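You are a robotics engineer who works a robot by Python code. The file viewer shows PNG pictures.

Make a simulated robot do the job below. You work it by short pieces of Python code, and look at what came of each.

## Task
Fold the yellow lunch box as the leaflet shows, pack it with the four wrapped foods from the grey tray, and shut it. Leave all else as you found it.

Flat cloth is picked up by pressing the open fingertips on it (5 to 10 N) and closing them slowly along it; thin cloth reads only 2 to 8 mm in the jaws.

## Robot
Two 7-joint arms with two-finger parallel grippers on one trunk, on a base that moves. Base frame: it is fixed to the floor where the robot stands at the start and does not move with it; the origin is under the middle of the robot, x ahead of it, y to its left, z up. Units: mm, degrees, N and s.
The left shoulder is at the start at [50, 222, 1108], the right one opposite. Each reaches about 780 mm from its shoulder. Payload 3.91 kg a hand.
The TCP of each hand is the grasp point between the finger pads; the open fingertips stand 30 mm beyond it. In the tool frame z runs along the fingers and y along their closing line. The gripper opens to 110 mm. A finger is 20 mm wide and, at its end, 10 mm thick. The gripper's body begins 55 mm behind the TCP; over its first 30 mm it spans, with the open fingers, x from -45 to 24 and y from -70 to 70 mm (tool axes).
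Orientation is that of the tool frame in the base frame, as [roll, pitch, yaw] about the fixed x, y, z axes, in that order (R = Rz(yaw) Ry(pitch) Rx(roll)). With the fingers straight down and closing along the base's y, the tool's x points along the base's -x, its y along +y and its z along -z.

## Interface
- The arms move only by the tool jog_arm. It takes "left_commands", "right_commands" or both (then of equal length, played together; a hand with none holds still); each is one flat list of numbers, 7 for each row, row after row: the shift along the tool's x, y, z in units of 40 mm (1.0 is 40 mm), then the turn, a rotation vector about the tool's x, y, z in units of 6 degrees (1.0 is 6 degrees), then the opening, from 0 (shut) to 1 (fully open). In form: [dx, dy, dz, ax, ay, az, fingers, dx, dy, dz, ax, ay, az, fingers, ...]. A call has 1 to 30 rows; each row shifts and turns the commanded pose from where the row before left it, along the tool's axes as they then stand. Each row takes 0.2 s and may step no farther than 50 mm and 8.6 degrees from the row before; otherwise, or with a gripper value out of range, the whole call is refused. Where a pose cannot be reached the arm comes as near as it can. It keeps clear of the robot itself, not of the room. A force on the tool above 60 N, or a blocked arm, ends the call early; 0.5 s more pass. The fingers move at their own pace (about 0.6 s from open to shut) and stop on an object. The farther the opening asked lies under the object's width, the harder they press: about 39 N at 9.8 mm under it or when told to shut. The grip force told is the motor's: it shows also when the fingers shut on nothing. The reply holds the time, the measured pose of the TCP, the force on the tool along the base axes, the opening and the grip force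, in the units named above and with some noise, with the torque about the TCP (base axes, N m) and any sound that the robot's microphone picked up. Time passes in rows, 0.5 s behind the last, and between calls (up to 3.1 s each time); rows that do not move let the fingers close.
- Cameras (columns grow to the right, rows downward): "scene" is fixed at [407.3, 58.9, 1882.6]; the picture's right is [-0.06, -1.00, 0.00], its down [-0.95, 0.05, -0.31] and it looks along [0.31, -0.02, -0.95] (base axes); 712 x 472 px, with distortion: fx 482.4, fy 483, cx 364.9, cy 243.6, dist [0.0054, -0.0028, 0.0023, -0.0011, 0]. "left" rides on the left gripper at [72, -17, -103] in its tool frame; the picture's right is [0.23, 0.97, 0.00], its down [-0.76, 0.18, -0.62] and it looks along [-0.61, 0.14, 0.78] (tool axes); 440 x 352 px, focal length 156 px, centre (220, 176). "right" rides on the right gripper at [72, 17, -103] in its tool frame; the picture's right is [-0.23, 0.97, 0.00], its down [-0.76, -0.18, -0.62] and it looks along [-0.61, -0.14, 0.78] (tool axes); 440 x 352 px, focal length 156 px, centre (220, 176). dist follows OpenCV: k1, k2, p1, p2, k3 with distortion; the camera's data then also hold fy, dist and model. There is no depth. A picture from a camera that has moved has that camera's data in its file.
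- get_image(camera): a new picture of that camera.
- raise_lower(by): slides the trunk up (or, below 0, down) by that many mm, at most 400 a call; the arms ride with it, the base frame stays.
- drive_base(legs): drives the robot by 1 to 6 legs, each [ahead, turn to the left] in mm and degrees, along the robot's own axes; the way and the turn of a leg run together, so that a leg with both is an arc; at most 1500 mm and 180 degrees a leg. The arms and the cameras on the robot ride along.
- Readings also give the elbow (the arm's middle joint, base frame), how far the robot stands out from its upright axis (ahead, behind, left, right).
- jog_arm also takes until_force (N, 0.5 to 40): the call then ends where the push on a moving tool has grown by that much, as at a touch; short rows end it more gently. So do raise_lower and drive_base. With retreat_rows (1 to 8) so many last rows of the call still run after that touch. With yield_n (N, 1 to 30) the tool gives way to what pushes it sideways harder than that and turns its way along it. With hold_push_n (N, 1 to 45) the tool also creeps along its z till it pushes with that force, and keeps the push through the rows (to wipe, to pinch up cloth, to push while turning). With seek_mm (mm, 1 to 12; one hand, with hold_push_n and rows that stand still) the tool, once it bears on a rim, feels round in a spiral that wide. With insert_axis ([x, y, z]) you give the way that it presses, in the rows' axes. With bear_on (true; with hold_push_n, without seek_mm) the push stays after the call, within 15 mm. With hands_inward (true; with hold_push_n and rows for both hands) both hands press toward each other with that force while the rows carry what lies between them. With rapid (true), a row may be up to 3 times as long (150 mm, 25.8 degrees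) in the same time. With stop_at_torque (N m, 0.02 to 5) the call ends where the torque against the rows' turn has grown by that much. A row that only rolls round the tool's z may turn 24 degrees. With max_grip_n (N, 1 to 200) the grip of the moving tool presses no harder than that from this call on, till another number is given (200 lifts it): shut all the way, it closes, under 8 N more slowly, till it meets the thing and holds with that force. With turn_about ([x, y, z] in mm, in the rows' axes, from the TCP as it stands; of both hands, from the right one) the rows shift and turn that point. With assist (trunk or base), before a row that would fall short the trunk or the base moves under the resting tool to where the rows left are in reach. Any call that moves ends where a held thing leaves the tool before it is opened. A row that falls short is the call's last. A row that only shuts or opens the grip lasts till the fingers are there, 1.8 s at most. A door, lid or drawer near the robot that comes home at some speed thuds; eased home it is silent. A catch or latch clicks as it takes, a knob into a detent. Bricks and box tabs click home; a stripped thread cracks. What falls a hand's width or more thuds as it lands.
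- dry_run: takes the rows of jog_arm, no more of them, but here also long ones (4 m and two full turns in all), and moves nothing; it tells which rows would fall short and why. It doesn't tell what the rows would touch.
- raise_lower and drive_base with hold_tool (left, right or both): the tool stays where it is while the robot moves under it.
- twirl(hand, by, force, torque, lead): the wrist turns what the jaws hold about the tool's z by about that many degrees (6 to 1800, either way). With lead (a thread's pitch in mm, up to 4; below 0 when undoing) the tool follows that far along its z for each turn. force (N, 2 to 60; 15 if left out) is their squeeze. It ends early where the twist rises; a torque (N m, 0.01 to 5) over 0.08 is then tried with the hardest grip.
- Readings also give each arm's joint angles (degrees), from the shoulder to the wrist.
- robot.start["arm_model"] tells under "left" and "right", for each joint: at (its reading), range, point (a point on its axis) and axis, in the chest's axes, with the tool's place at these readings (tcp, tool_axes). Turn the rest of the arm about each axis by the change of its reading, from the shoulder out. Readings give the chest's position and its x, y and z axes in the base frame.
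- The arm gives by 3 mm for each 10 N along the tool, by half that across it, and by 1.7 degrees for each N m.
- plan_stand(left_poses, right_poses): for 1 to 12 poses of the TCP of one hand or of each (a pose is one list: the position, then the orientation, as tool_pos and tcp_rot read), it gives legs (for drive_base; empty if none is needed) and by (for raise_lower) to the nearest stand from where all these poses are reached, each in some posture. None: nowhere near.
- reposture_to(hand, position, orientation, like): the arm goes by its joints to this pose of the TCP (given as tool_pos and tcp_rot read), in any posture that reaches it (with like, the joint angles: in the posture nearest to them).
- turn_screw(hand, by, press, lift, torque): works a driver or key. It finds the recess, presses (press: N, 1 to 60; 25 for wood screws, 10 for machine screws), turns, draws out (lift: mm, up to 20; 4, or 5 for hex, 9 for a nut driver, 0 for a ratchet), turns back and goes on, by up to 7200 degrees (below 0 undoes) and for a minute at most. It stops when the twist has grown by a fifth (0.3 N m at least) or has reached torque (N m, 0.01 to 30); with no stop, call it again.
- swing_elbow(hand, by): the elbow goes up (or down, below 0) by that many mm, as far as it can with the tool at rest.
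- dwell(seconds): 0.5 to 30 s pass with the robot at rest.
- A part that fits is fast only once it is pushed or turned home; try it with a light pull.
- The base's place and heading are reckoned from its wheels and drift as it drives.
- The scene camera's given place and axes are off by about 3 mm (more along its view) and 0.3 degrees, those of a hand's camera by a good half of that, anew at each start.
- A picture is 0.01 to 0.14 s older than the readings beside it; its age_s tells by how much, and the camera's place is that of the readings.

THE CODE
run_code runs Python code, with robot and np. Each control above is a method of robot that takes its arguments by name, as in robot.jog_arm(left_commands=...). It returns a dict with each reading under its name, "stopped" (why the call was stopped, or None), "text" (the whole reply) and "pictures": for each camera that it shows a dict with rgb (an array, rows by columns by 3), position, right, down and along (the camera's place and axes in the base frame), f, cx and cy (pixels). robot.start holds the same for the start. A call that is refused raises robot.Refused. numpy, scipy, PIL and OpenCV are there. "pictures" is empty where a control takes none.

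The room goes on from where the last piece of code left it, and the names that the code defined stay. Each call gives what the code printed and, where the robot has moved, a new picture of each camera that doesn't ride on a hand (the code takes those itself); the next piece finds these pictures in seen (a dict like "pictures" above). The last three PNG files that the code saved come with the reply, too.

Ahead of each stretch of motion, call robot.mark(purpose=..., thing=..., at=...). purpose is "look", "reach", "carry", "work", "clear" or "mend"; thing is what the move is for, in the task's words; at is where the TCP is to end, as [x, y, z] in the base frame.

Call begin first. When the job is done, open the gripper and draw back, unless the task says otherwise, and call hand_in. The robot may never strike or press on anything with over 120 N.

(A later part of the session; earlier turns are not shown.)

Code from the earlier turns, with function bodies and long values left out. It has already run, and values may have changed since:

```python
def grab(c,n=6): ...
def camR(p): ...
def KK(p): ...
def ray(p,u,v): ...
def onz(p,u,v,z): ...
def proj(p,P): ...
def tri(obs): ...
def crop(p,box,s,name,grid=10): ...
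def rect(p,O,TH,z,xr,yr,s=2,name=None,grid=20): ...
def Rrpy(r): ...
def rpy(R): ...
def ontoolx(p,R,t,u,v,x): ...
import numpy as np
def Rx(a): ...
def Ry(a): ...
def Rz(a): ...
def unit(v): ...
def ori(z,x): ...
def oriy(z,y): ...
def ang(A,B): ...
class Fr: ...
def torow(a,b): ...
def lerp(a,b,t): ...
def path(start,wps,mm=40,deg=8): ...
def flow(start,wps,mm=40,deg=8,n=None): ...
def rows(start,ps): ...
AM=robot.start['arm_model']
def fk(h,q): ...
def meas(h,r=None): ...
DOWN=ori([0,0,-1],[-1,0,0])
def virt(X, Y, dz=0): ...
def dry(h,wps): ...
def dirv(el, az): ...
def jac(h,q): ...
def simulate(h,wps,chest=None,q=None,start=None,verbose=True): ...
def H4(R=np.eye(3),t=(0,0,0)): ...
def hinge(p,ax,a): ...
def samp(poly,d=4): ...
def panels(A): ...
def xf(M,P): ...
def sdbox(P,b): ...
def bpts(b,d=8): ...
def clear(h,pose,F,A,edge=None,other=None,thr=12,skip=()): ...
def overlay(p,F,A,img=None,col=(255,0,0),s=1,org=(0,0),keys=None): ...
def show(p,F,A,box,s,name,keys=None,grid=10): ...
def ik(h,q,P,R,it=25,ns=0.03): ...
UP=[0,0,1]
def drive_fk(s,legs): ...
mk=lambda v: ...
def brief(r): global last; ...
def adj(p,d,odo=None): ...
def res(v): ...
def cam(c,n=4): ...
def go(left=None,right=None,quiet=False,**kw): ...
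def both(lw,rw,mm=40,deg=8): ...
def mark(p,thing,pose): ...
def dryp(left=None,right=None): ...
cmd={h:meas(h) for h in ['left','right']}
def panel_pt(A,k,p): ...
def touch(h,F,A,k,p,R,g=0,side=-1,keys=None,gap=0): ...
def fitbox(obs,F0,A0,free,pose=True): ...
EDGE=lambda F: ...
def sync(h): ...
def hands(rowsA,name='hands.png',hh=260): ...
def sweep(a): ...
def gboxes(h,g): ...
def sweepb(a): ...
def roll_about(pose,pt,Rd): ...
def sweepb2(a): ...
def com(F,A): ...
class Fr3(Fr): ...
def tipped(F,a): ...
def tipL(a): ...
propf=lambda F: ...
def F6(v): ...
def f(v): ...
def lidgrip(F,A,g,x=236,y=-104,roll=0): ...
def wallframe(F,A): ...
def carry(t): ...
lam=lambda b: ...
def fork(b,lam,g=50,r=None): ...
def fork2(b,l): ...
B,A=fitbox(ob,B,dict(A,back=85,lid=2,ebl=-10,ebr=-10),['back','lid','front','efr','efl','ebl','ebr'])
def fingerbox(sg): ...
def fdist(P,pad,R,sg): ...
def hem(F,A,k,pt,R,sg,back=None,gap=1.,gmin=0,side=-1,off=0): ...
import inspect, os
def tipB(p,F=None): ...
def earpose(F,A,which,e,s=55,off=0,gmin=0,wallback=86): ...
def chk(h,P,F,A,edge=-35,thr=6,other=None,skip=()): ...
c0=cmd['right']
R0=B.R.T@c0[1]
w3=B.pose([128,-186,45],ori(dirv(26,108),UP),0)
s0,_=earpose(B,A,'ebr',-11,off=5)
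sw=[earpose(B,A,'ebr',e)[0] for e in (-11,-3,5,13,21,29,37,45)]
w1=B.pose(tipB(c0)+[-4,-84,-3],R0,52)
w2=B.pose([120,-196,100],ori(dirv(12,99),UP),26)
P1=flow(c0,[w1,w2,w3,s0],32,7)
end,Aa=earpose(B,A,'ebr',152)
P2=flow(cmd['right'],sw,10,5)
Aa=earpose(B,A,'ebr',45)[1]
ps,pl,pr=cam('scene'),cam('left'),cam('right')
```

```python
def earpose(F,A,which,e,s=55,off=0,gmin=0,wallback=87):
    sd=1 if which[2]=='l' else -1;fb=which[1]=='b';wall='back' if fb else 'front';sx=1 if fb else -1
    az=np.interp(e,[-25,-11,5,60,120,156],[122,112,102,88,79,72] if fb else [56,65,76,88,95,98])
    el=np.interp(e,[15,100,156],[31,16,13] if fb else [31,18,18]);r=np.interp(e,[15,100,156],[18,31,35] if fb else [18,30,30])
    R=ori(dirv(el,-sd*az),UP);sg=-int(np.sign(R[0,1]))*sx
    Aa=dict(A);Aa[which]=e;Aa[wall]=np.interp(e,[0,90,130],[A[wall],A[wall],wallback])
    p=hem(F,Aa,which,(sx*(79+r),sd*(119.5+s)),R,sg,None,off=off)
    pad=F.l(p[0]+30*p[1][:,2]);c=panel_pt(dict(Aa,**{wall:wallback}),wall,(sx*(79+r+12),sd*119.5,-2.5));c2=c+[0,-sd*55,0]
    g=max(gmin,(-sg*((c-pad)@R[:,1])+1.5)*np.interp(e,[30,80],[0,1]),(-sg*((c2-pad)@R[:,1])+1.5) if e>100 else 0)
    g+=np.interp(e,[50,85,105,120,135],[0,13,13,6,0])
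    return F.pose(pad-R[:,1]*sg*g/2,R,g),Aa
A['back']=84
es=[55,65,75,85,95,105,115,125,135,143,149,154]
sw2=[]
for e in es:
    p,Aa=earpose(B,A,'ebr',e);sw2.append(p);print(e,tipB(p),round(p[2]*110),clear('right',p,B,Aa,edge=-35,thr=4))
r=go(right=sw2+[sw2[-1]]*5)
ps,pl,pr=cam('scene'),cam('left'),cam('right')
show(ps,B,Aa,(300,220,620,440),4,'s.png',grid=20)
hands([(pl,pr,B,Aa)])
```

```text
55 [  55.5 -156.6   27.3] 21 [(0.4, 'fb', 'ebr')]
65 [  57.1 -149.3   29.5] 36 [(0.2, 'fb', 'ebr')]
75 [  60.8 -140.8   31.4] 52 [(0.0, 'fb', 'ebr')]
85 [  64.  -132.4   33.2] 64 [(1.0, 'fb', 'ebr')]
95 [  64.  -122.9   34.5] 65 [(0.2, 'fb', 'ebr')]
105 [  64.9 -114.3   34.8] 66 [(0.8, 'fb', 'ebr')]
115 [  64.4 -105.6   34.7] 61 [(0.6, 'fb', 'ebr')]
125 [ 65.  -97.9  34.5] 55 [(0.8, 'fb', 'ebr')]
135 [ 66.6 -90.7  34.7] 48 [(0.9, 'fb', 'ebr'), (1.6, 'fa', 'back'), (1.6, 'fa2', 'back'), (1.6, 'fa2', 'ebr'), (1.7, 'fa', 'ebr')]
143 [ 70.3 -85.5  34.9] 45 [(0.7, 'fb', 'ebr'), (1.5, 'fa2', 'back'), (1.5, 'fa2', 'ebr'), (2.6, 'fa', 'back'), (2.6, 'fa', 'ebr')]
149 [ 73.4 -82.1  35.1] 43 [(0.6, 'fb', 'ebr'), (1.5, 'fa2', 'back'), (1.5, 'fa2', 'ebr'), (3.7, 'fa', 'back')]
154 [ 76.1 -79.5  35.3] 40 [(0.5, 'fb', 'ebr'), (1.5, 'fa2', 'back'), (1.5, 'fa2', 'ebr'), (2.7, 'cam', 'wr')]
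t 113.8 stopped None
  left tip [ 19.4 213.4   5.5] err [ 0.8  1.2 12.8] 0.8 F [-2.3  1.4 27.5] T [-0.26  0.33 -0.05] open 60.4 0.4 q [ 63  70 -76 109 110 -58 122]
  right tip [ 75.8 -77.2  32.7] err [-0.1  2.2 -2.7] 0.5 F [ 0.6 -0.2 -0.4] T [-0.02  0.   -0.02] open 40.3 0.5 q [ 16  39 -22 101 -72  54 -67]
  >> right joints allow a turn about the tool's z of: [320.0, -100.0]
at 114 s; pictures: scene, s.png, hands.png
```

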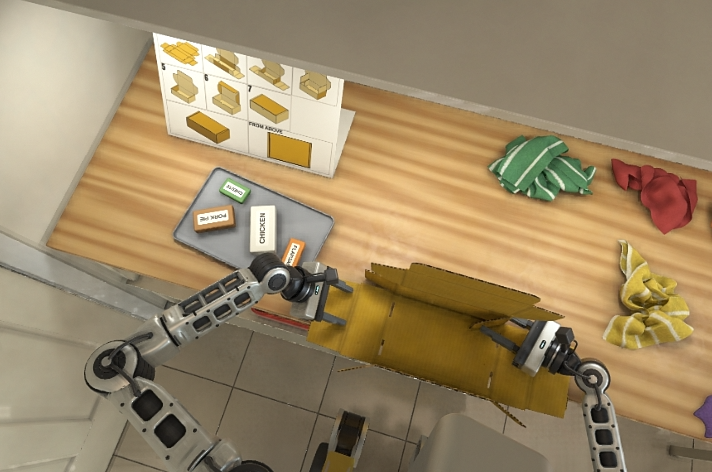

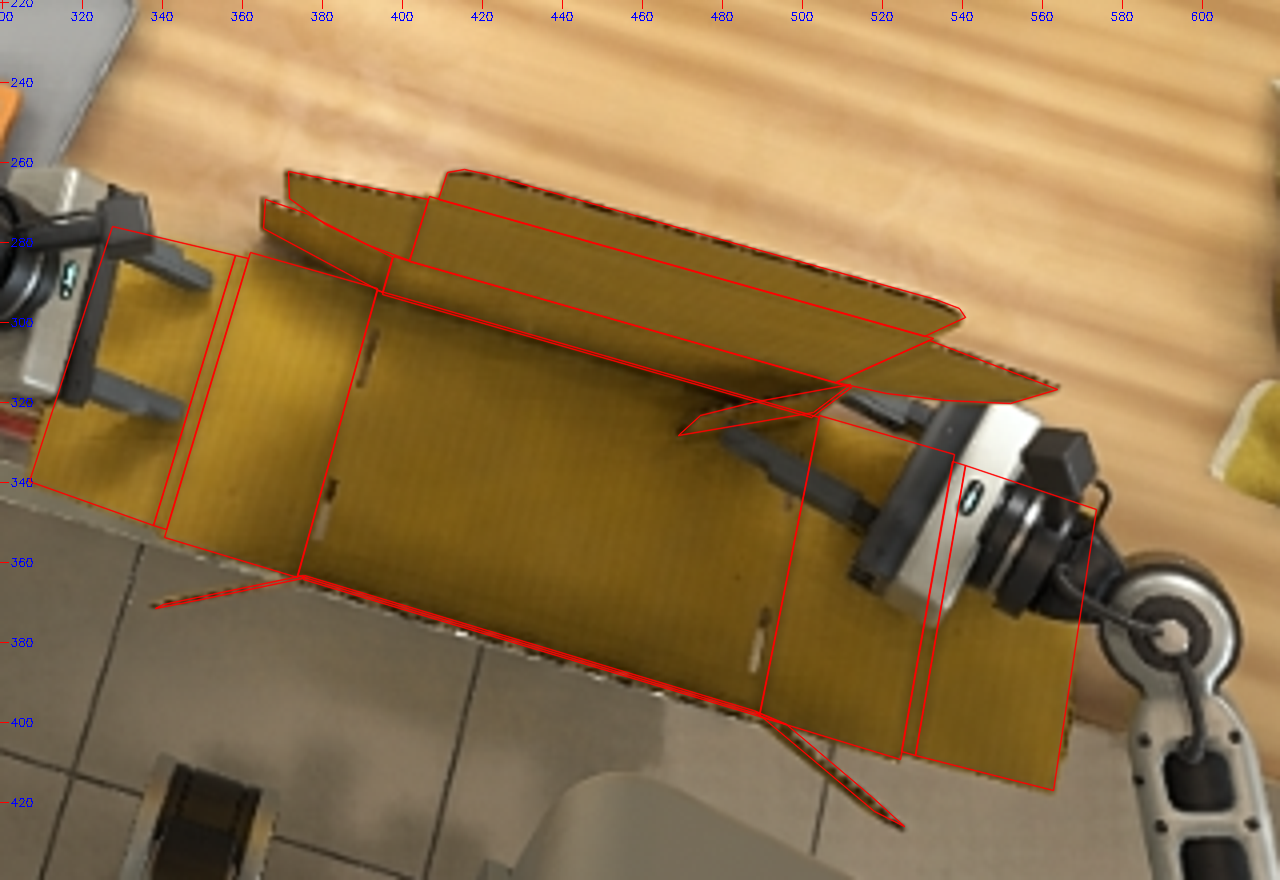

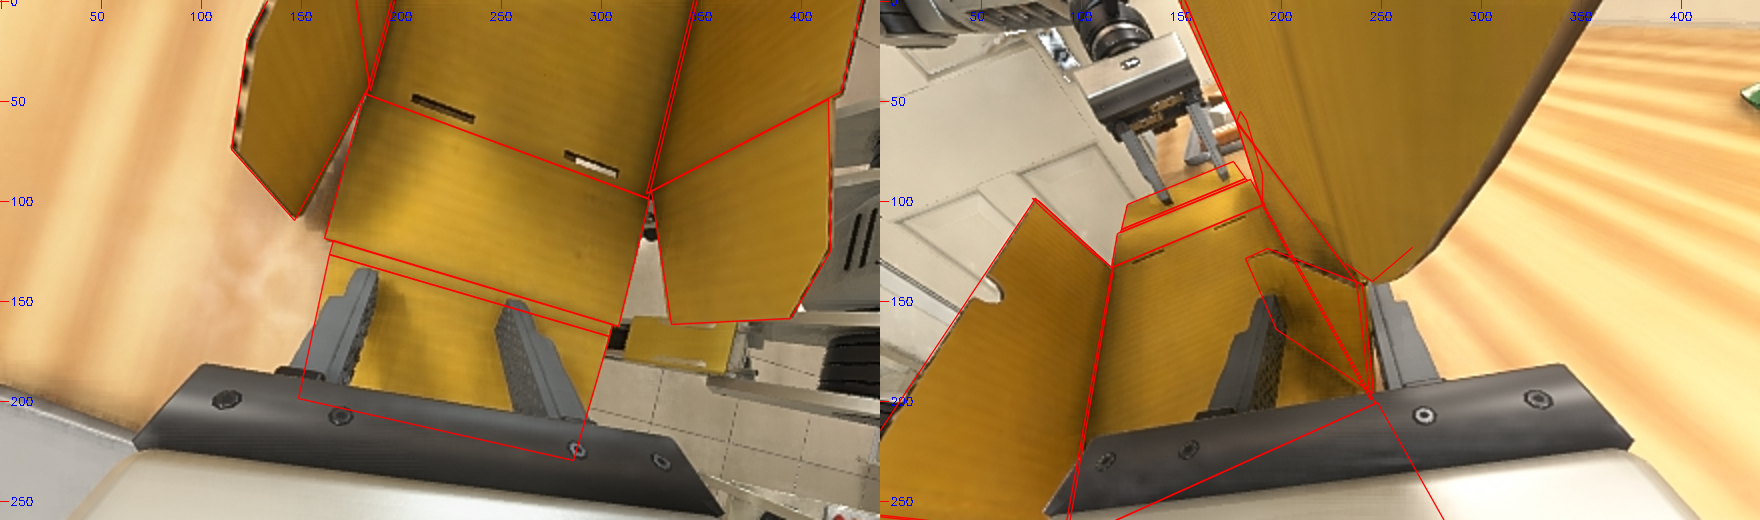

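```python
A2=dict(A,ebr=88,back=85)
back=[earpose(B,A,'ebr',e)[0] for e in (135,115,95)]
sf,_=earpose(B,A,'efr',-24,off=5)
print(tipB(sf))
w1=B.pose([30,-165,38],ori(dirv(20,84),UP),40)
w2=B.pose([-75,-204,30],ori(dirv(27,72),UP),4)
w3=B.pose([-128,-198,18],ori(dirv(31,60),UP),0)
P0=flow(cmd['right'],back,18,5)
P1=flow(back[-1],[w1,w2,w3,sf],30,7)
chk('right',P1,B,A2,thr=8)
print(dryp(right=P0+P1))
simulate('right',[w1,w2,w3,sf]+[earpose(B,A,'efr',e)[0] for e in (20,60,100,130,156)])
```

```text
[-120.1 -161.4   13.2]
6 [-109.  -200.    22.3] 1 [(4.4, 'fb', 'efr')]
7 [-126.2 -189.8   16.9] 0 [(4.2, 'fa', 'efr')]
8 [-120.1 -161.4   13.2] 0 [(5.4, 'fa2', 'efr'), (7.9, 'fa', 'efr')]
right hand would fall short: row 12 (row 12: joint 4 at its end (1 is at the shoulder); short by 7.0 mm and 1.0 degrees; the last pose is in reach with the trunk moved by 50.0 mm; with assist the robot looks for a place from which the rows are in reach)
right 0 [ 15  52 -17  98 -59  72 -76] err 0 0 worst 0 elb [ 118. -453. -176.] wr [ 398. -385. -156.]
right 1 [-40  62  24 124 -59  56 -74] err 0 0 worst 0 elb [ -21. -489. -113.] wr [ 255. -407. -140.]
right 2 [-56  42  36 140 -78  55 -63] err 0 0 worst 0 elb [-116. -431. -133.] wr [ 168. -379. -138.]
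right 3 [-50  40  25 144 -92  52 -52] err 2 0 worst 2 elb [-110. -418. -157.] wr [ 167. -338. -145.]
right 4 [-21  56  10 124 -71  66 -67] err 0 0 worst 0 elb [   9. -470. -161.] wr [ 281. -376. -140.]
right 5 [ -5  54  -4 115 -64  72 -73] err 0 0 worst 0 elb [  55. -464. -175.] wr [ 326. -368. -152.]
right 6 [  0  50 -10 114 -62  72 -75] err 0 0 worst 0 elb [  68. -449. -193.] wr [ 335. -340. -168.]
right 7 [  5  48 -17 114 -64  72 -74] err 0 0 worst 0 elb [  88. -440. -200.] wr [ 346. -315. -170.]
right 8 [  7  48 -21 115 -65  71 -74] err 0 0 worst 0 elb [  94. -438. -202.] wr [ 344. -297. -171.]
at 114 s; pictures: scene
```

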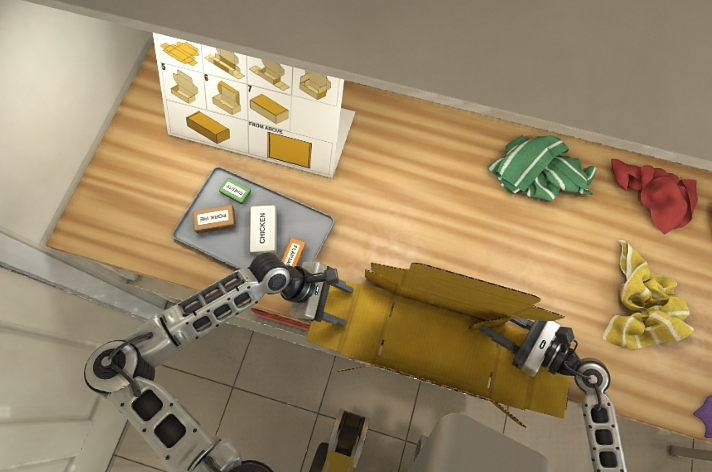

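```python
def earpose(F,A,which,e,s=55,off=0,gmin=0,wallback=87):
    sd=1 if which[2]=='l' else -1;fb=which[1]=='b';wall='back' if fb else 'front';sx=1 if fb else -1
    az=np.interp(e,[-25,-11,5,60,120,156],[122,112,102,88,79,72] if fb else [69,73,78,88,95,98])
    el=np.interp(e,[-25,10,100,156],[31,31,16,13] if fb else [23,31,18,18]);r=np.interp(e,[15,100,156],[18,31,35] if fb else [18,30,30])
    R=ori(dirv(el,-sd*az),UP);sg=-int(np.sign(R[0,1]))*sx
    Aa=dict(A);Aa[which]=e;Aa[wall]=np.interp(e,[0,90,130],[A[wall],A[wall],wallback])
    p=hem(F,Aa,which,(sx*(79+r),sd*(119.5+s)),R,sg,None,off=off)
    pad=F.l(p[0]+30*p[1][:,2]);c=panel_pt(dict(Aa,**{wall:wallback}),wall,(sx*(79+r+12),sd*119.5,-2.5));c2=c+[0,-sd*55,0]
    g=max(gmin,(-sg*((c-pad)@R[:,1])+1.5)*np.interp(e,[30,80],[0,1]),(-sg*((c2-pad)@R[:,1])+1.5) if e>100 else 0)
    g+=np.interp(e,[50,85,105,120,135],[0,13,13,6,0])
    return F.pose(pad-R[:,1]*sg*g/2,R,g),Aa
sf,_=earpose(B,A,'efr',-24,off=6)
print(tipB(sf))
w1=B.pose([30,-168,38],ori(dirv(19,84),UP),40)
w2=B.pose([-75,-210,30],ori(dirv(23,76),UP),4)
w3=B.pose([-134,-204,18],ori(dirv(23,70),UP),0)
P1=flow(back[-1],[w1,w2,w3,sf],30,7)
chk('right',P1,B,A2,thr=8)
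print(dryp(right=P0+P1))
```

```text
[-125.1 -160.2   12.7]
9 [-125.1 -160.2   12.7] 0 [(6.3, 'fa2', 'efr')]
every row is in reach
at 114 s; pictures: scene
```

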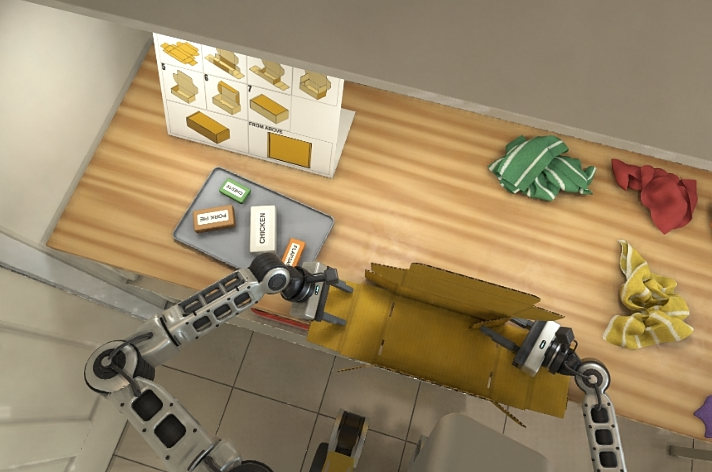

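```python
mark('reach','right front ear of the lunch box',sf)
r=go(right=P0+P1)
A2=dict(A,ebr=88,back=84)
ps,pl,pr=cam('scene'),cam('left'),cam('right')
show(ps,B,A2,(300,220,620,440),4,'s.png',grid=20)
hands([(pl,pr,B,A2)])
```

```text
t 116.9 stopped None
  left tip [ 19.4 213.4   5.6] err [ 0.8  1.2 12.8] 0.9 F [-1.7  1.2 27.8] T [-0.27  0.39 -0.1 ] open 60.4 0.0 q [ 63  70 -76 109 110 -58 122]
  right tip [-124.1 -158.8   10.2] err [ 1.   1.4 -2.4] 0.1 F [ 0.2 -0.2 -0.2] T [ 0.   -0.01  0.  ] open 0.1 30.3 q [-49  50  22 134 -69  52 -75]
  >> right joints allow a turn about the tool's z of: [260.0, -100.0]
at 117 s; pictures: scene, s.png, hands.png
```

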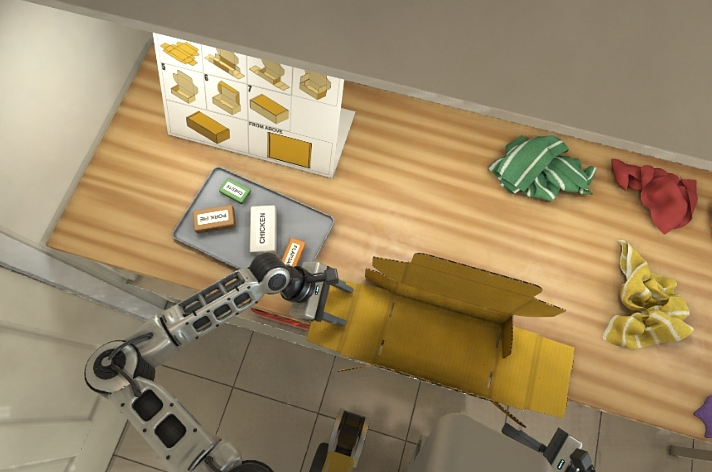

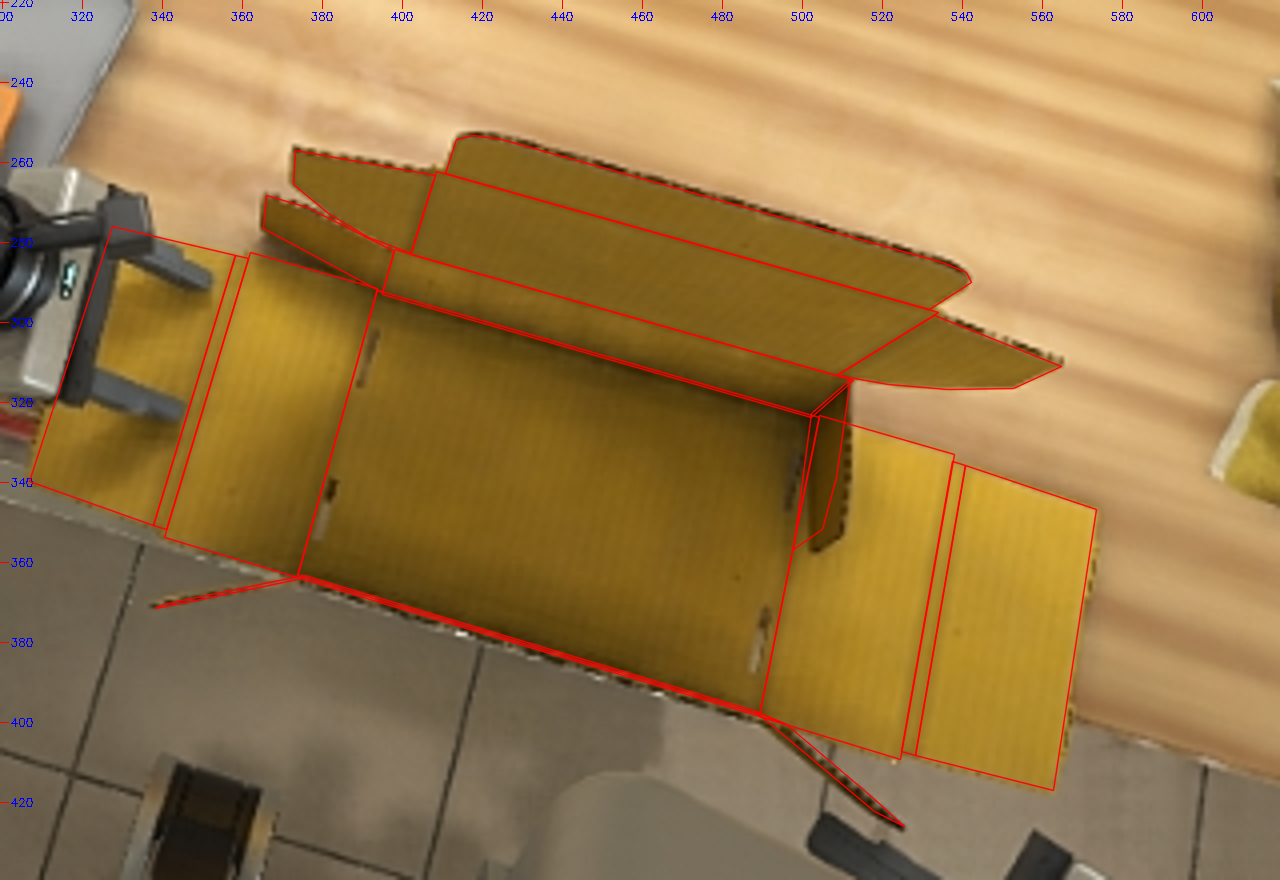

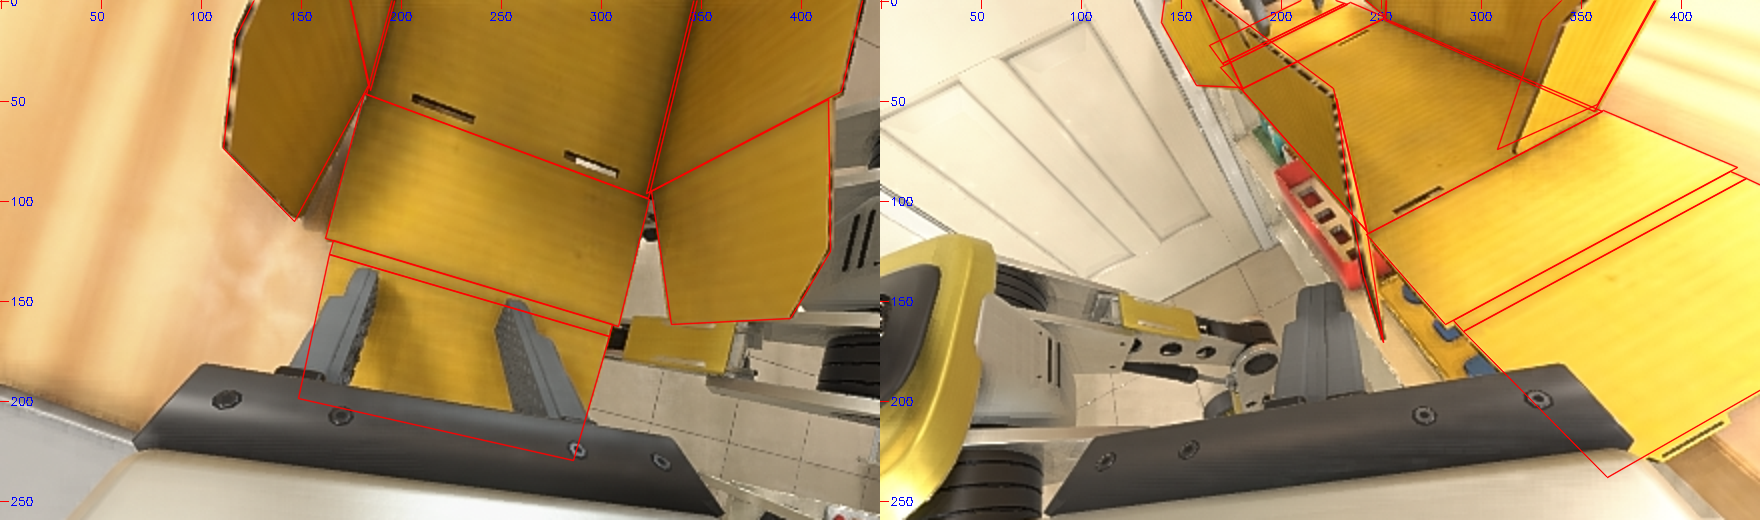

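```python
A.update(ebr=81,back=83.8)
es=[-24,-14,-4,6,16,26,36,46,56,66,76,86,96,106,116,126,136,145,153,159,164]
sw=[]
for e in es:
    p,Aa=earpose(B,A,'efr',e,wallback=89);p=(p[0]+[0,0,2],p[1],p[2]);sw.append(p)
    c=[x for x in clear('right',p,B,Aa,edge=-35,thr=7) if not(x[2]=='efr' and x[1] in('fa','fa2'))]
    if c: print(e,tipB(p),round(p[2]*110),c)
P=path(cmd['right'],sw,20,7)
print(len(P),dryp(right=P))
```

```text
126 [-62.7 -94.1  32.2] 52 [(5.0, 'fb', 'efr'), (5.0, 'fb', 'front'), (5.0, 'fb2', 'efr'), (5.0, 'fb2', 'front')]
136 [-64.  -86.7  31.7] 45 [(1.8, 'fb2', 'efr'), (1.8, 'fb2', 'front'), (2.4, 'fb', 'efr'), (2.5, 'fb', 'front')]
145 [-67.6 -80.6  31.6] 40 [(1.7, 'fb2', 'efr'), (1.8, 'fb2', 'front'), (3.1, 'fb', 'front'), (6.7, 'fb', 'efr')]
153 [-71.  -76.2  31.5] 35 [(1.7, 'fb2', 'efr'), (1.7, 'fb2', 'front'), (3.8, 'fb', 'front')]
159 [-73.8 -73.1  31.4] 31 [(1.7, 'fb2', 'efr'), (1.7, 'fb2', 'front'), (4.4, 'fb', 'front')]
164 [-76.5 -70.6  31.4] 26 [(1.7, 'fb2', 'efr'), (1.7, 'fb2', 'front'), (4.9, 'fb', 'front')]
21 every row is in reach
at 117 s; pictures: scene
```

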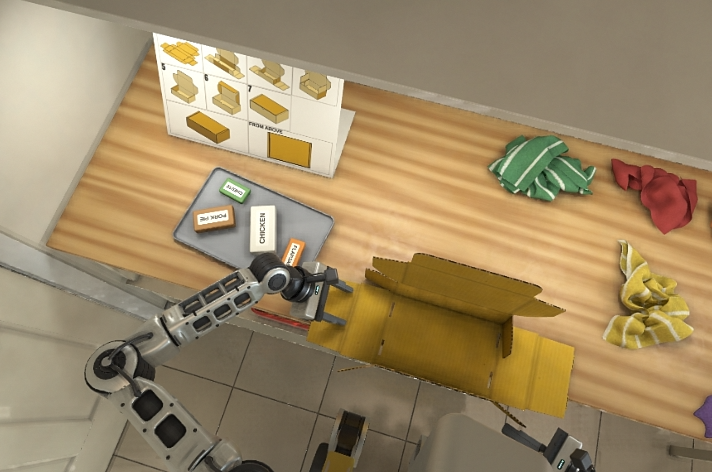

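```python
mark('work','right front ear of the lunch box',P[-1])
r=go(right=P+[P[-1]]*5)
ps,pl,pr=cam('scene'),cam('left'),cam('right')
show(ps,B,Aa,(300,220,620,440),4,'s.png',grid=20)
hands([(pl,pr,B,Aa)])
```

```text
t 122.2 stopped None
  left tip [ 19.4 213.4   5.5] err [ 0.8  1.2 12.8] 0.8 F [-1.7  1.8 27.7] T [-0.32  0.36 -0.06] open 60.4 0.4 q [ 63  71 -76 110 110 -58 122]
  right tip [-76.1 -68.9  29.7] err [ 0.3  1.6 -1.7] 0.1 F [-0.3  1.4  0.3] T [ 0.01 -0.05 -0.03] open 25.9 0.0 q [  8  49 -23 116 -64  68 -74]
  >> right joints allow a turn about the tool's z of: [270.0, -100.0]
at 122 s; pictures: scene, s.png, hands.png
```

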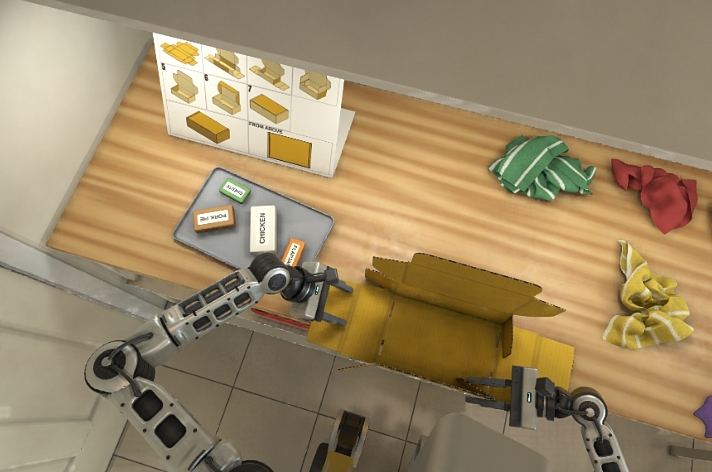

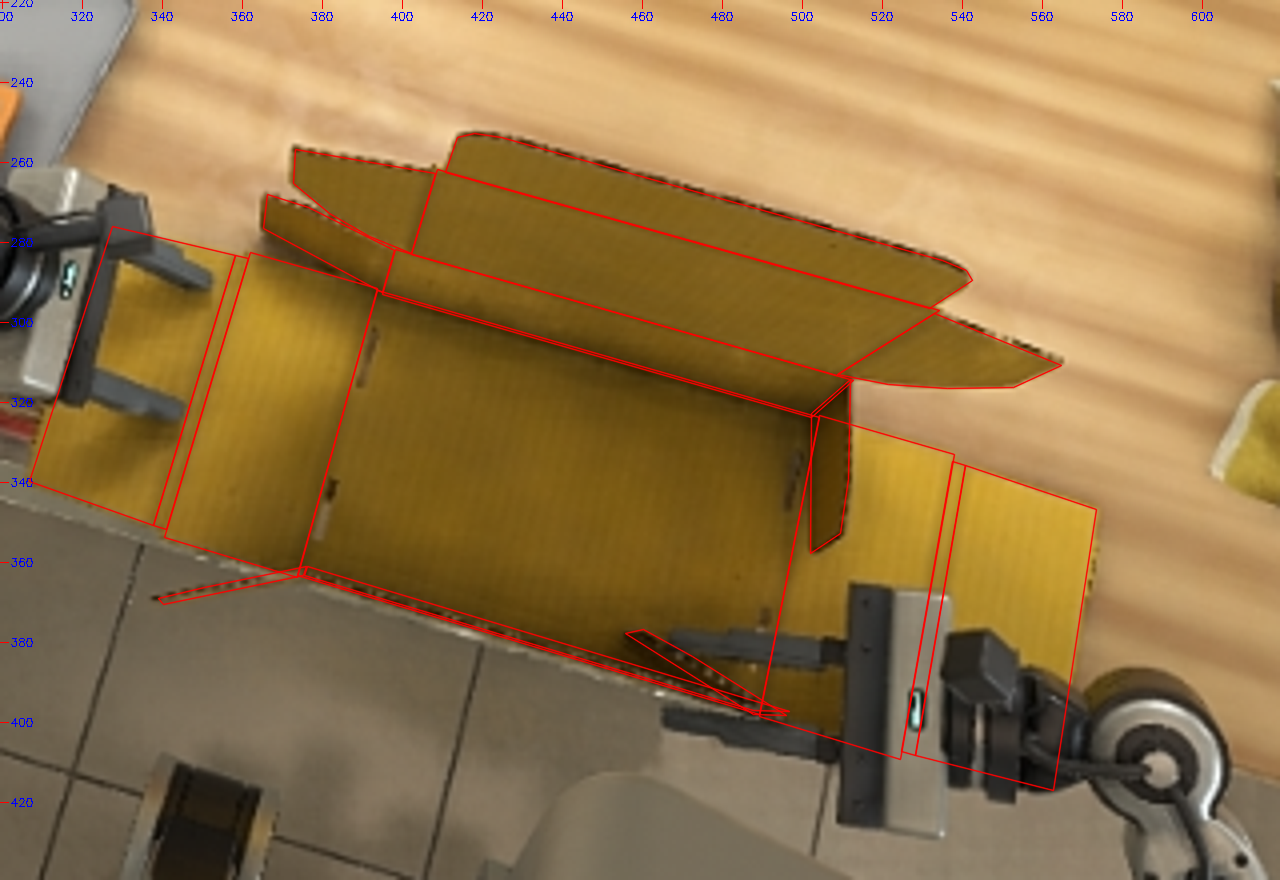

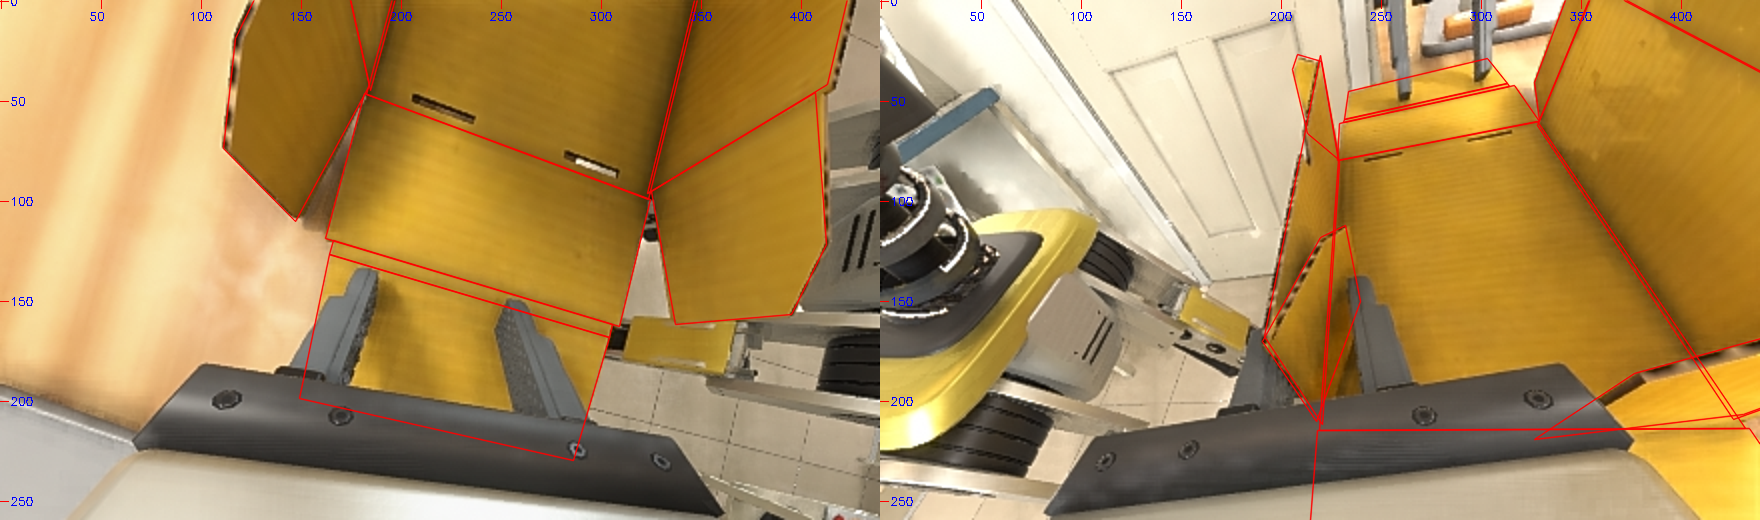

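```python
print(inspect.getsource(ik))
for h in ('left','right'):
    print(h,[j['range'] for j in robot.start['arm_model'][h]['joints']] if 'joints' in robot.start['arm_model'][h] else robot.start['arm_model'][h].keys())
w0=earpose(B,A,'efr',95)[0]
for nm,x in (('cam -X',[-1,0,0]),('cam +X',[1,0,0])):
    print(nm)
    w1=B.pose([-45,-150,80],ori(dirv(30,90),[.3*x[0],0,1]),60)
    w2=B.pose([-10,-110,110],ori(dirv(62,90),[x[0],0.4,.3]),60)
    w3=B.pose([0,-50,40],ori(DOWN,x),60);w4=B.pose([0,-50,0],ori(DOWN,x),60)
    simulate('right',[w0,w1,w2,w3,w4])
```

```text
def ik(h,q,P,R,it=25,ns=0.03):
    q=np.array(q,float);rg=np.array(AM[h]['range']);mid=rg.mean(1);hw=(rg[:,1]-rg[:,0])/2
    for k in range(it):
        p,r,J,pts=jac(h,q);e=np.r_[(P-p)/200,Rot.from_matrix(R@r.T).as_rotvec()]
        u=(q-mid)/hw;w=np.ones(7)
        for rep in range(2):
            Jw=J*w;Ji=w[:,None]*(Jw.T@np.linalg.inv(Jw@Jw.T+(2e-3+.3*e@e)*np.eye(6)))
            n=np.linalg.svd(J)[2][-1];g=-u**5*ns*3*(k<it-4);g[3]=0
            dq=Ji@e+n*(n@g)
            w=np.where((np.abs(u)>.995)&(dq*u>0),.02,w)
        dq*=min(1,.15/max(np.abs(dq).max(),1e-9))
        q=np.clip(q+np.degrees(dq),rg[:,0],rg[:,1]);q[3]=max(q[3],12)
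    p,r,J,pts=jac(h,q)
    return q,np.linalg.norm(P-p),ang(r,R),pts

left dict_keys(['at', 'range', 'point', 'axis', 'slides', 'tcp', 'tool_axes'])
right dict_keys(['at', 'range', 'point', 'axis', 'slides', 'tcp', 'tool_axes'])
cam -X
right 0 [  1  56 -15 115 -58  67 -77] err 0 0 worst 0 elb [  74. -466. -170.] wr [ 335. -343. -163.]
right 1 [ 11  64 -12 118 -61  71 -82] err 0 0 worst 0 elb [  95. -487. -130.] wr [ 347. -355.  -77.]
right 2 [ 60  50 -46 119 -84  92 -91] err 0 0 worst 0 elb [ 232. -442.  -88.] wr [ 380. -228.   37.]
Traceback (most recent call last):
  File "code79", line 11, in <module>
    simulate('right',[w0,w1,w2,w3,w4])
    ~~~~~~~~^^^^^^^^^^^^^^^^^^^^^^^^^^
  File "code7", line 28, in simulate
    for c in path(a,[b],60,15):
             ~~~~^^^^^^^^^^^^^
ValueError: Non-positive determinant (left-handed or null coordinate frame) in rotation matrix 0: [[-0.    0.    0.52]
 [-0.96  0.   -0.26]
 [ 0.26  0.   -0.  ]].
at 122 s; pictures: none, as the robot has not moved
```

```python
print(DOWN,UP, AM['left']['range'],AM['right']['range'])
DN=np.array([0,0,-1.])
for nm,x in (('cam -X',[-1,0,0]),('cam +X',[1,0,0])):
    print(nm)
    w1=B.pose([-45,-150,80],ori(dirv(30,90),[.3*x[0],0,1]),60)
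    w2=B.pose([-10,-110,110],ori(dirv(62,90),[x[0],0.4,.3]),60)
    w3=B.pose([0,-50,40],ori(DN,x),60);w4=B.pose([0,-50,0],ori(DN,x),60)
    simulate('right',[w0,w1,w2,w3,w4])
    print('  left: under flap -> hem')
    l0=B.pose([-60,-1*-150,30],ori(dirv(18,-95),UP),50)
    l1=B.pose([-75,280,10],ori(dirv(10,-75),[x[0],0,1]),0)
    l2=B.pose([-58,250,-14],ori(dirv(0,-62),x),0)
    l3=B.pose([-40,215,70],ori(dirv(30,-80),x),0)
    l4=B.pose([-20,130,130],ori(dirv(60,-90),x),0)
    l5=B.pose([-20,90,70],ori(dirv(78,-90),x),60)
    l6=B.pose([-20,119,15],ori(DN,x),10)
    simulate('left',[l0,l1,l2,l3,l4,l5,l6])
```

```text
[[-1.  0.  0.]
 [ 0.  1.  0.]
 [ 0.  0. -1.]] [0, 0, 1] [[-66.0, 170.0], [-23.0, 147.0], [-147.0, 147.0], [2.0, 144.0], [-164.0, 164.0], [-115.0, 115.0], [-172.0, 172.0]] [[-66.0, 170.0], [-23.0, 147.0], [-147.0, 147.0], [2.0, 144.0], [-164.0, 164.0], [-115.0, 115.0], [-172.0, 172.0]]
cam -X
right 0 [  1  56 -15 115 -58  67 -77] err 0 0 worst 0 elb [  74. -466. -170.] wr [ 335. -343. -163.]
right 1 [ 11  64 -12 118 -61  71 -82] err 0 0 worst 0 elb [  95. -487. -130.] wr [ 347. -355.  -77.]
right 2 [ 60  50 -46 119 -84  92 -91] err 0 0 worst 0 elb [ 232. -442.  -88.] wr [ 380. -228.   37.]
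right 3 [  82   28  -83  109  -95   96 -100] err 0 0 worst 0 elb [ 320. -344.  -34.] wr [388. -64.  -7.]
right 4 [  81   28  -89  108  -98   89 -101] err 0 0 worst 0 elb [ 319. -344.  -40.] wr [388. -64. -47.]
  left: under flap -> hem
left 0 [ 36  73 -63 113 147 -52  82] err 0 0 worst 0 elb [117. 502. -77.] wr [ 340.  344. -169.]
left 1 [-38  60  16 105 145 -67  30] err 0 0 worst 0 elb [ -24.  482. -127.] wr [ 249.  473. -219.]
left 2 [-27  23  23 105 121 -76  -3] err 0 0 worst 0 elb [ -56.  347. -249.] wr [ 220.  428. -281.]
left 3 [ -8  52  13 122 109 -77  28] err 0 0 worst 0 elb [  45.  461. -179.] wr [308. 387. -87.]
left 4 [ 57  48 -39 122  97 -95  68] err 0 0 worst 0 elb [ 235.  434. -100.] wr [364. 226.  53.]
left 5 [ 72  37 -66 119  86 -96  79] err 0 0 worst 0 elb [289. 386. -70.] wr [365. 121.  18.]
left 6 [ 74  36 -79 117  79 -97  80] err 0 0 worst 0 elb [293. 382. -64.] wr [365. 105. -32.]
cam +X
right 0 [  1  56 -15 115 -58  67 -77] err 0 0 worst 0 elb [  74. -466. -170.] wr [ 335. -343. -163.]
right 1 [ 14  68 -18 118 -57  67 -46] err 0 0 worst 0 elb [  97. -496. -109.] wr [ 347. -355.  -77.]
right 2 [ 63  52 -49 119 -82  89  36] err 0 0 worst 0 elb [ 231. -446.  -78.] wr [ 380. -228.   37.]
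right 3 [ 82  28 -83 109 -95  96  80] err 0 0 worst 0 elb [ 320. -344.  -34.] wr [388. -64.  -7.]
right 4 [ 81  28 -89 108 -98  89  79] err 0 0 worst 0 elb [ 319. -344.  -41.] wr [388. -64. -47.]
  left: under flap -> hem
left 0 [ 36  73 -63 113 147 -52  82] err 0 0 worst 0 elb [117. 502. -77.] wr [ 340.  344. -169.]
left 1 [-41  65  14 105 152 -64 114] err 0 0 worst 0 elb [ -15.  494. -105.] wr [ 249.  473. -219.]
left 2 [-35  46   9 105 147 -58 159] err 0 0 worst 0 elb [ -50.  439. -179.] wr [ 220.  428. -281.]
left 3 [-17  99  -7 122 157 -40 171] err 0 0 worst 0 elb [ 81. 517.  36.] wr [308. 387. -87.]
left 4 [-30 135  17 123 164 -34 172] err 37 19 worst 37 elb [173. 428. 177.] wr [358. 276.  15.]
left 5 [-40 147  20 124 164 -21 172] err 50 28 worst 50 elb [228. 379. 182.] wr [358. 228. -27.]
left 6 [-45 147  14 124 164 -15 172] err 52 32 worst 52 elb [242. 380. 165.] wr [350. 248. -68.]
at 122 s; pictures: none, as the robot has not moved
```

```python
A2=dict(A,efr=88)
back=[earpose(B,A,'efr',e,wallback=88)[0] for e in (145,125,105)]+[earpose(B,A,'efr',88,off=4)[0]]
P0=flow(cmd['right'],back,20,6)
w1=B.pose([-52,-142,84],ori(dirv(30,90),[-.25,0,1]),66)
w2=B.pose([-14,-92,104],ori(dirv(60,90),[-1,0.4,.3]),68)
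w3=B.pose([6,-52,62],ori(dirv(84,90),[-1,0,0]),70)
w4=B.pose([8,-50,25],ori(DN,[-1,0,0]),70)
w5=B.pose([8,-50,4],ori(DN,[-1,0,0]),70)
P1=flow(back[-1],[w1,w2,w3,w4,w5],30,8)
chk('right',P1,B,A2,thr=10,other=cmd['left'])
print(len(P0),len(P1),dryp(right=P0+P1))
```

```text
0 [ -59.4 -135.1   54.3] 65 [(6.6, 'fa', 'efr')]
10 [ -8.  -78.4  89.4] 69 [(8.7, 'fb', 'efr')]
15 [  8. -50.   4.] 70 [(4.5, 'fa', 'base'), (4.5, 'fb', 'base'), (6.5, 'fa', 'table'), (6.5, 'fb', 'table')]
4 16 every row is in reach
at 122 s; pictures: scene
```

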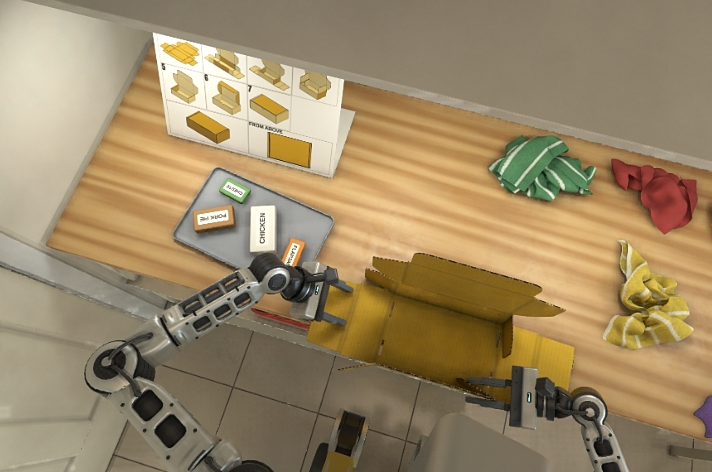

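```python
w1=B.pose([-52,-146,88],ori(dirv(30,90),[-.25,0,1]),66)
w2=B.pose([-14,-92,110],ori(dirv(60,90),[-1,0.4,.3]),68)
P1=flow(back[-1],[w1,w2,w3,w4,w5],30,8)
mark('reach','floor of the lunch box, to hold it down',B.pose([8,-50,0],ori(DN,[-1,0,0]),70))
r=go(right=P0+P1)
r=go(right=[cmd['right']]*3,hold_push_n=20,bear_on=True)
ps,pl,pr=cam('scene'),cam('left'),cam('right')
show(ps,B,A2,(300,220,620,440),4,'s.png',grid=20)
hands([(pl,pr,B,A2)])
```

```text
t 127.0 stopped None
  left tip [ 19.4 213.4   5.5] err [ 0.8  1.2 12.8] 0.8 F [-1.9  1.7 27.1] T [-0.27  0.37 -0.07] open 60.4 0.1 q [ 63  71 -76 110 110 -58 122]
  right tip [  9.5 -49.2   3.1] err [ 1.5  1.  -0.9] 0.4 F [-0.4  0.1 -0.2] T [0.01 0.01 0.04] open 70.2 0.1 q [  71   26  -77  106 -105   99 -104]
  >> right joints allow a turn about the tool's z of: [280.0, -70.0]
t 127.7 stopped None
  left tip [ 19.5 213.5   5.6] err [ 0.8  1.2 12.9] 0.7 F [ 0.8  0.8 25.6] T [-0.27  0.42 -0.07] open 60.4 0.6 q [ 63  70 -76 109 110 -58 122]
  right tip [  8.4 -50.3  -0.3] err [0. 0. 0.] 0.0 F [-3.7 -3.5 20. ] T [-0.09  0.13  0.02] open 69.8 0.0 q [  71   26  -77  106 -106   98 -104]
  >> right joints allow a turn about the tool's z of: [280.0, -70.0]
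at 128 s; pictures: scene, s.png, hands.png
```

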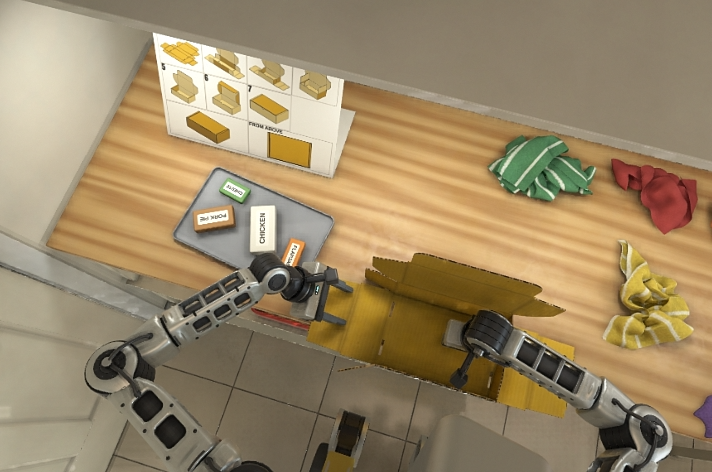

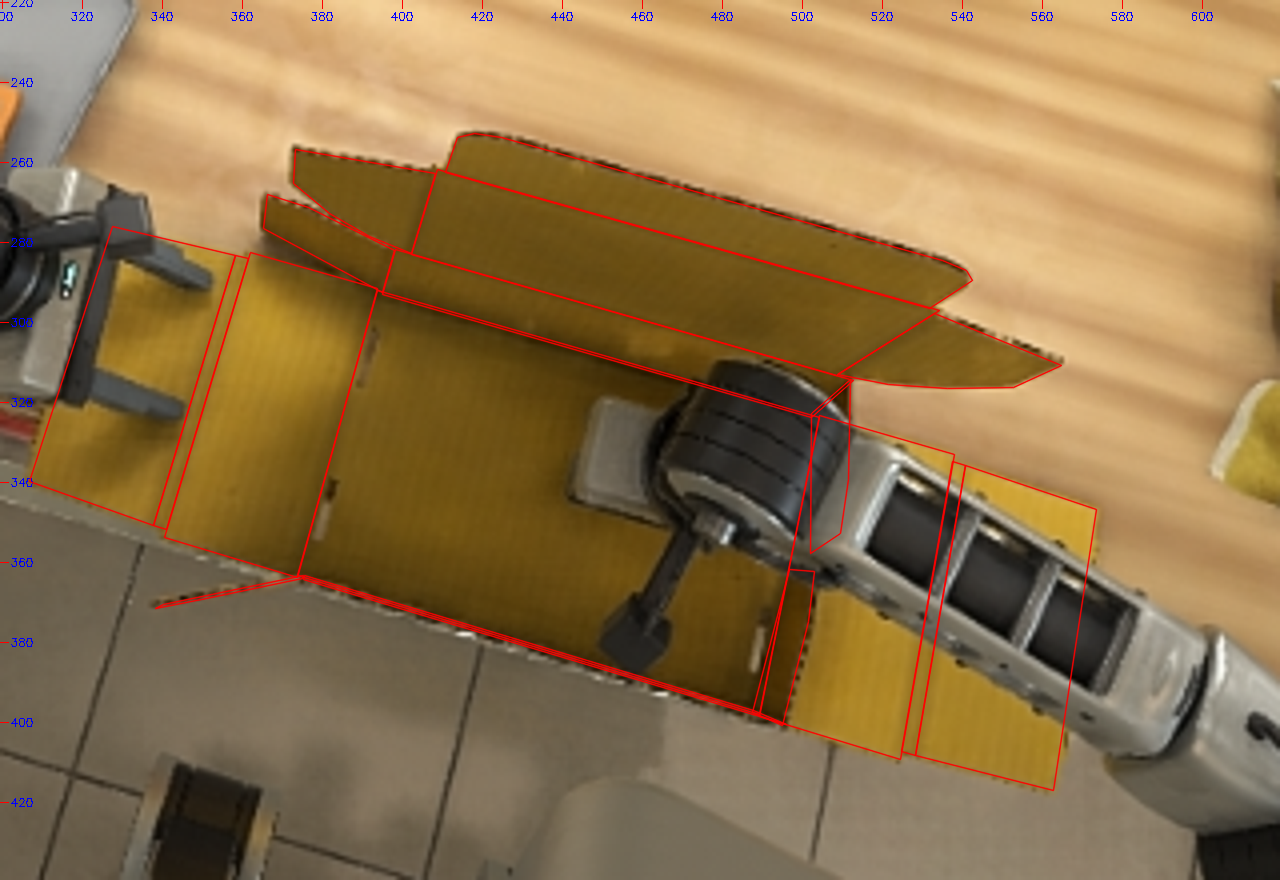

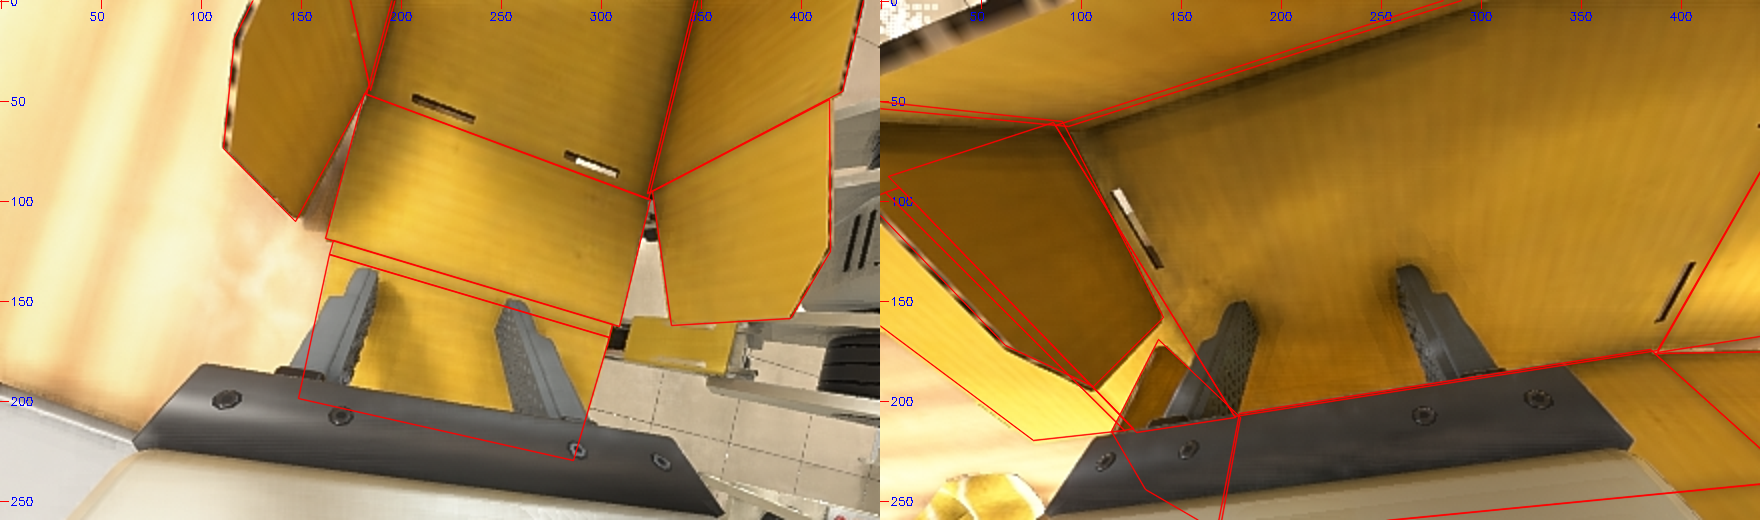

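```python
A['efr']=88
c0=cmd['left'];R0=B.R.T@c0[1];print(tipB(c0))
s0,_=earpose(B,A,'ebl',-13,off=5);s0=(s0[0]+[0,0,1],s0[1],s0[2]);print(tipB(s0))
w1=B.pose([22,217,22],R0,52)
w2=B.pose([85,218,30],ori(dirv(40,-100),UP),10)
w3=B.pose([124,204,20],ori(dirv(32,-111),UP),0)
P1=flow(c0,[w1,w2,w3,s0],30,7)
chk('left',P1,B,A,thr=8)
es=[-13,-3,7,17,27,37,47,57,67,77,87,97,107,117,127,137,146,153,159]
sw=[]
for e in es:
    p,Aa=earpose(B,A,'ebl',e);p=(p[0]+[0,0,1.5],p[1],p[2]);sw.append(p)
    c=[x for x in clear('left',p,B,Aa,edge=-35,thr=7,other=cmd['right']) if not(x[2]=='ebl' and x[1] in('fa','fa2'))]
    if c: print(e,tipB(p),round(p[2]*110),c)
P2=path(s0,sw,20,7)
print(len(P1),len(P2),dryp(left=P1+P2))
simulate('left',[w1,w2,w3,s0]+sw[3::4]);
```

```text
[ 18.5 212.6  -7.5]
[111.4 168.   15. ]
6 [111.4 168.   15. ] 0 [(5.0, 'fa2', 'ebl'), (7.4, 'fa', 'ebl')]
127 [65.2 96.3 36. ] 54 [(4.6, 'fb', 'back'), (4.6, 'fb', 'ebl'), (6.6, 'fb2', 'back'), (6.6, 'fb2', 'ebl')]
137 [67.5 89.4 36.2] 48 [(1.5, 'fb2', 'back'), (1.5, 'fb2', 'ebl'), (1.7, 'fb', 'back'), (1.7, 'fb', 'ebl')]
146 [71.8 83.8 36.5] 44 [(1.4, 'fb2', 'back'), (1.4, 'fb2', 'ebl'), (3.1, 'fb', 'back'), (3.3, 'fb', 'ebl'), (6.2, 'cam', 'wl')]
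153 [75.6 80.  36.8] 41 [(1.4, 'fb2', 'back'), (1.5, 'fb2', 'ebl'), (3.0, 'cam', 'wl'), (4.5, 'fb', 'back'), (6.4, 'fb', 'ebl')]
159 [78.6 77.1 36.7] 37 [(0.1, 'cam', 'wl'), (1.4, 'fb2', 'back'), (1.4, 'fb2', 'ebl'), (5.7, 'fb', 'back')]
7 19 every row is in reach
left 0 [ 64  71 -74 109 111 -61 123] err 0 0 worst 0 elb [155. 498. -44.] wr [395. 339. -73.]
left 1 [ 63  55 -67  78 125 -80  95] err 0 0 worst 0 elb [221. 454. -78.] wr [497. 373. -97.]
left 2 [ 67  35 -66  43 126 -99  77] err 0 0 worst 0 elb [288. 377. -92.] wr [ 574.  368. -132.]
left 3 [ 64  34 -64  49 125 -96  80] err 0 0 worst 0 elb [ 286.  372. -104.] wr [ 570.  331. -140.]
left 4 [ 52  51 -58  79 127 -76  94] err 0 0 worst 0 elb [ 216.  441. -115.] wr [ 489.  351. -139.]
left 5 [ 40  57 -51  93 131 -61  99] err 0 0 worst 0 elb [ 173.  464. -125.] wr [ 434.  345. -152.]
left 6 [ 34  54 -46  97 130 -51 101] err 0 0 worst 0 elb [ 166.  453. -149.] wr [ 420.  317. -169.]
left 7 [ 30  51 -45 103 124 -40 107] err 0 0 worst 0 elb [ 160.  445. -165.] wr [ 399.  284. -179.]
at 128 s; pictures: scene
```

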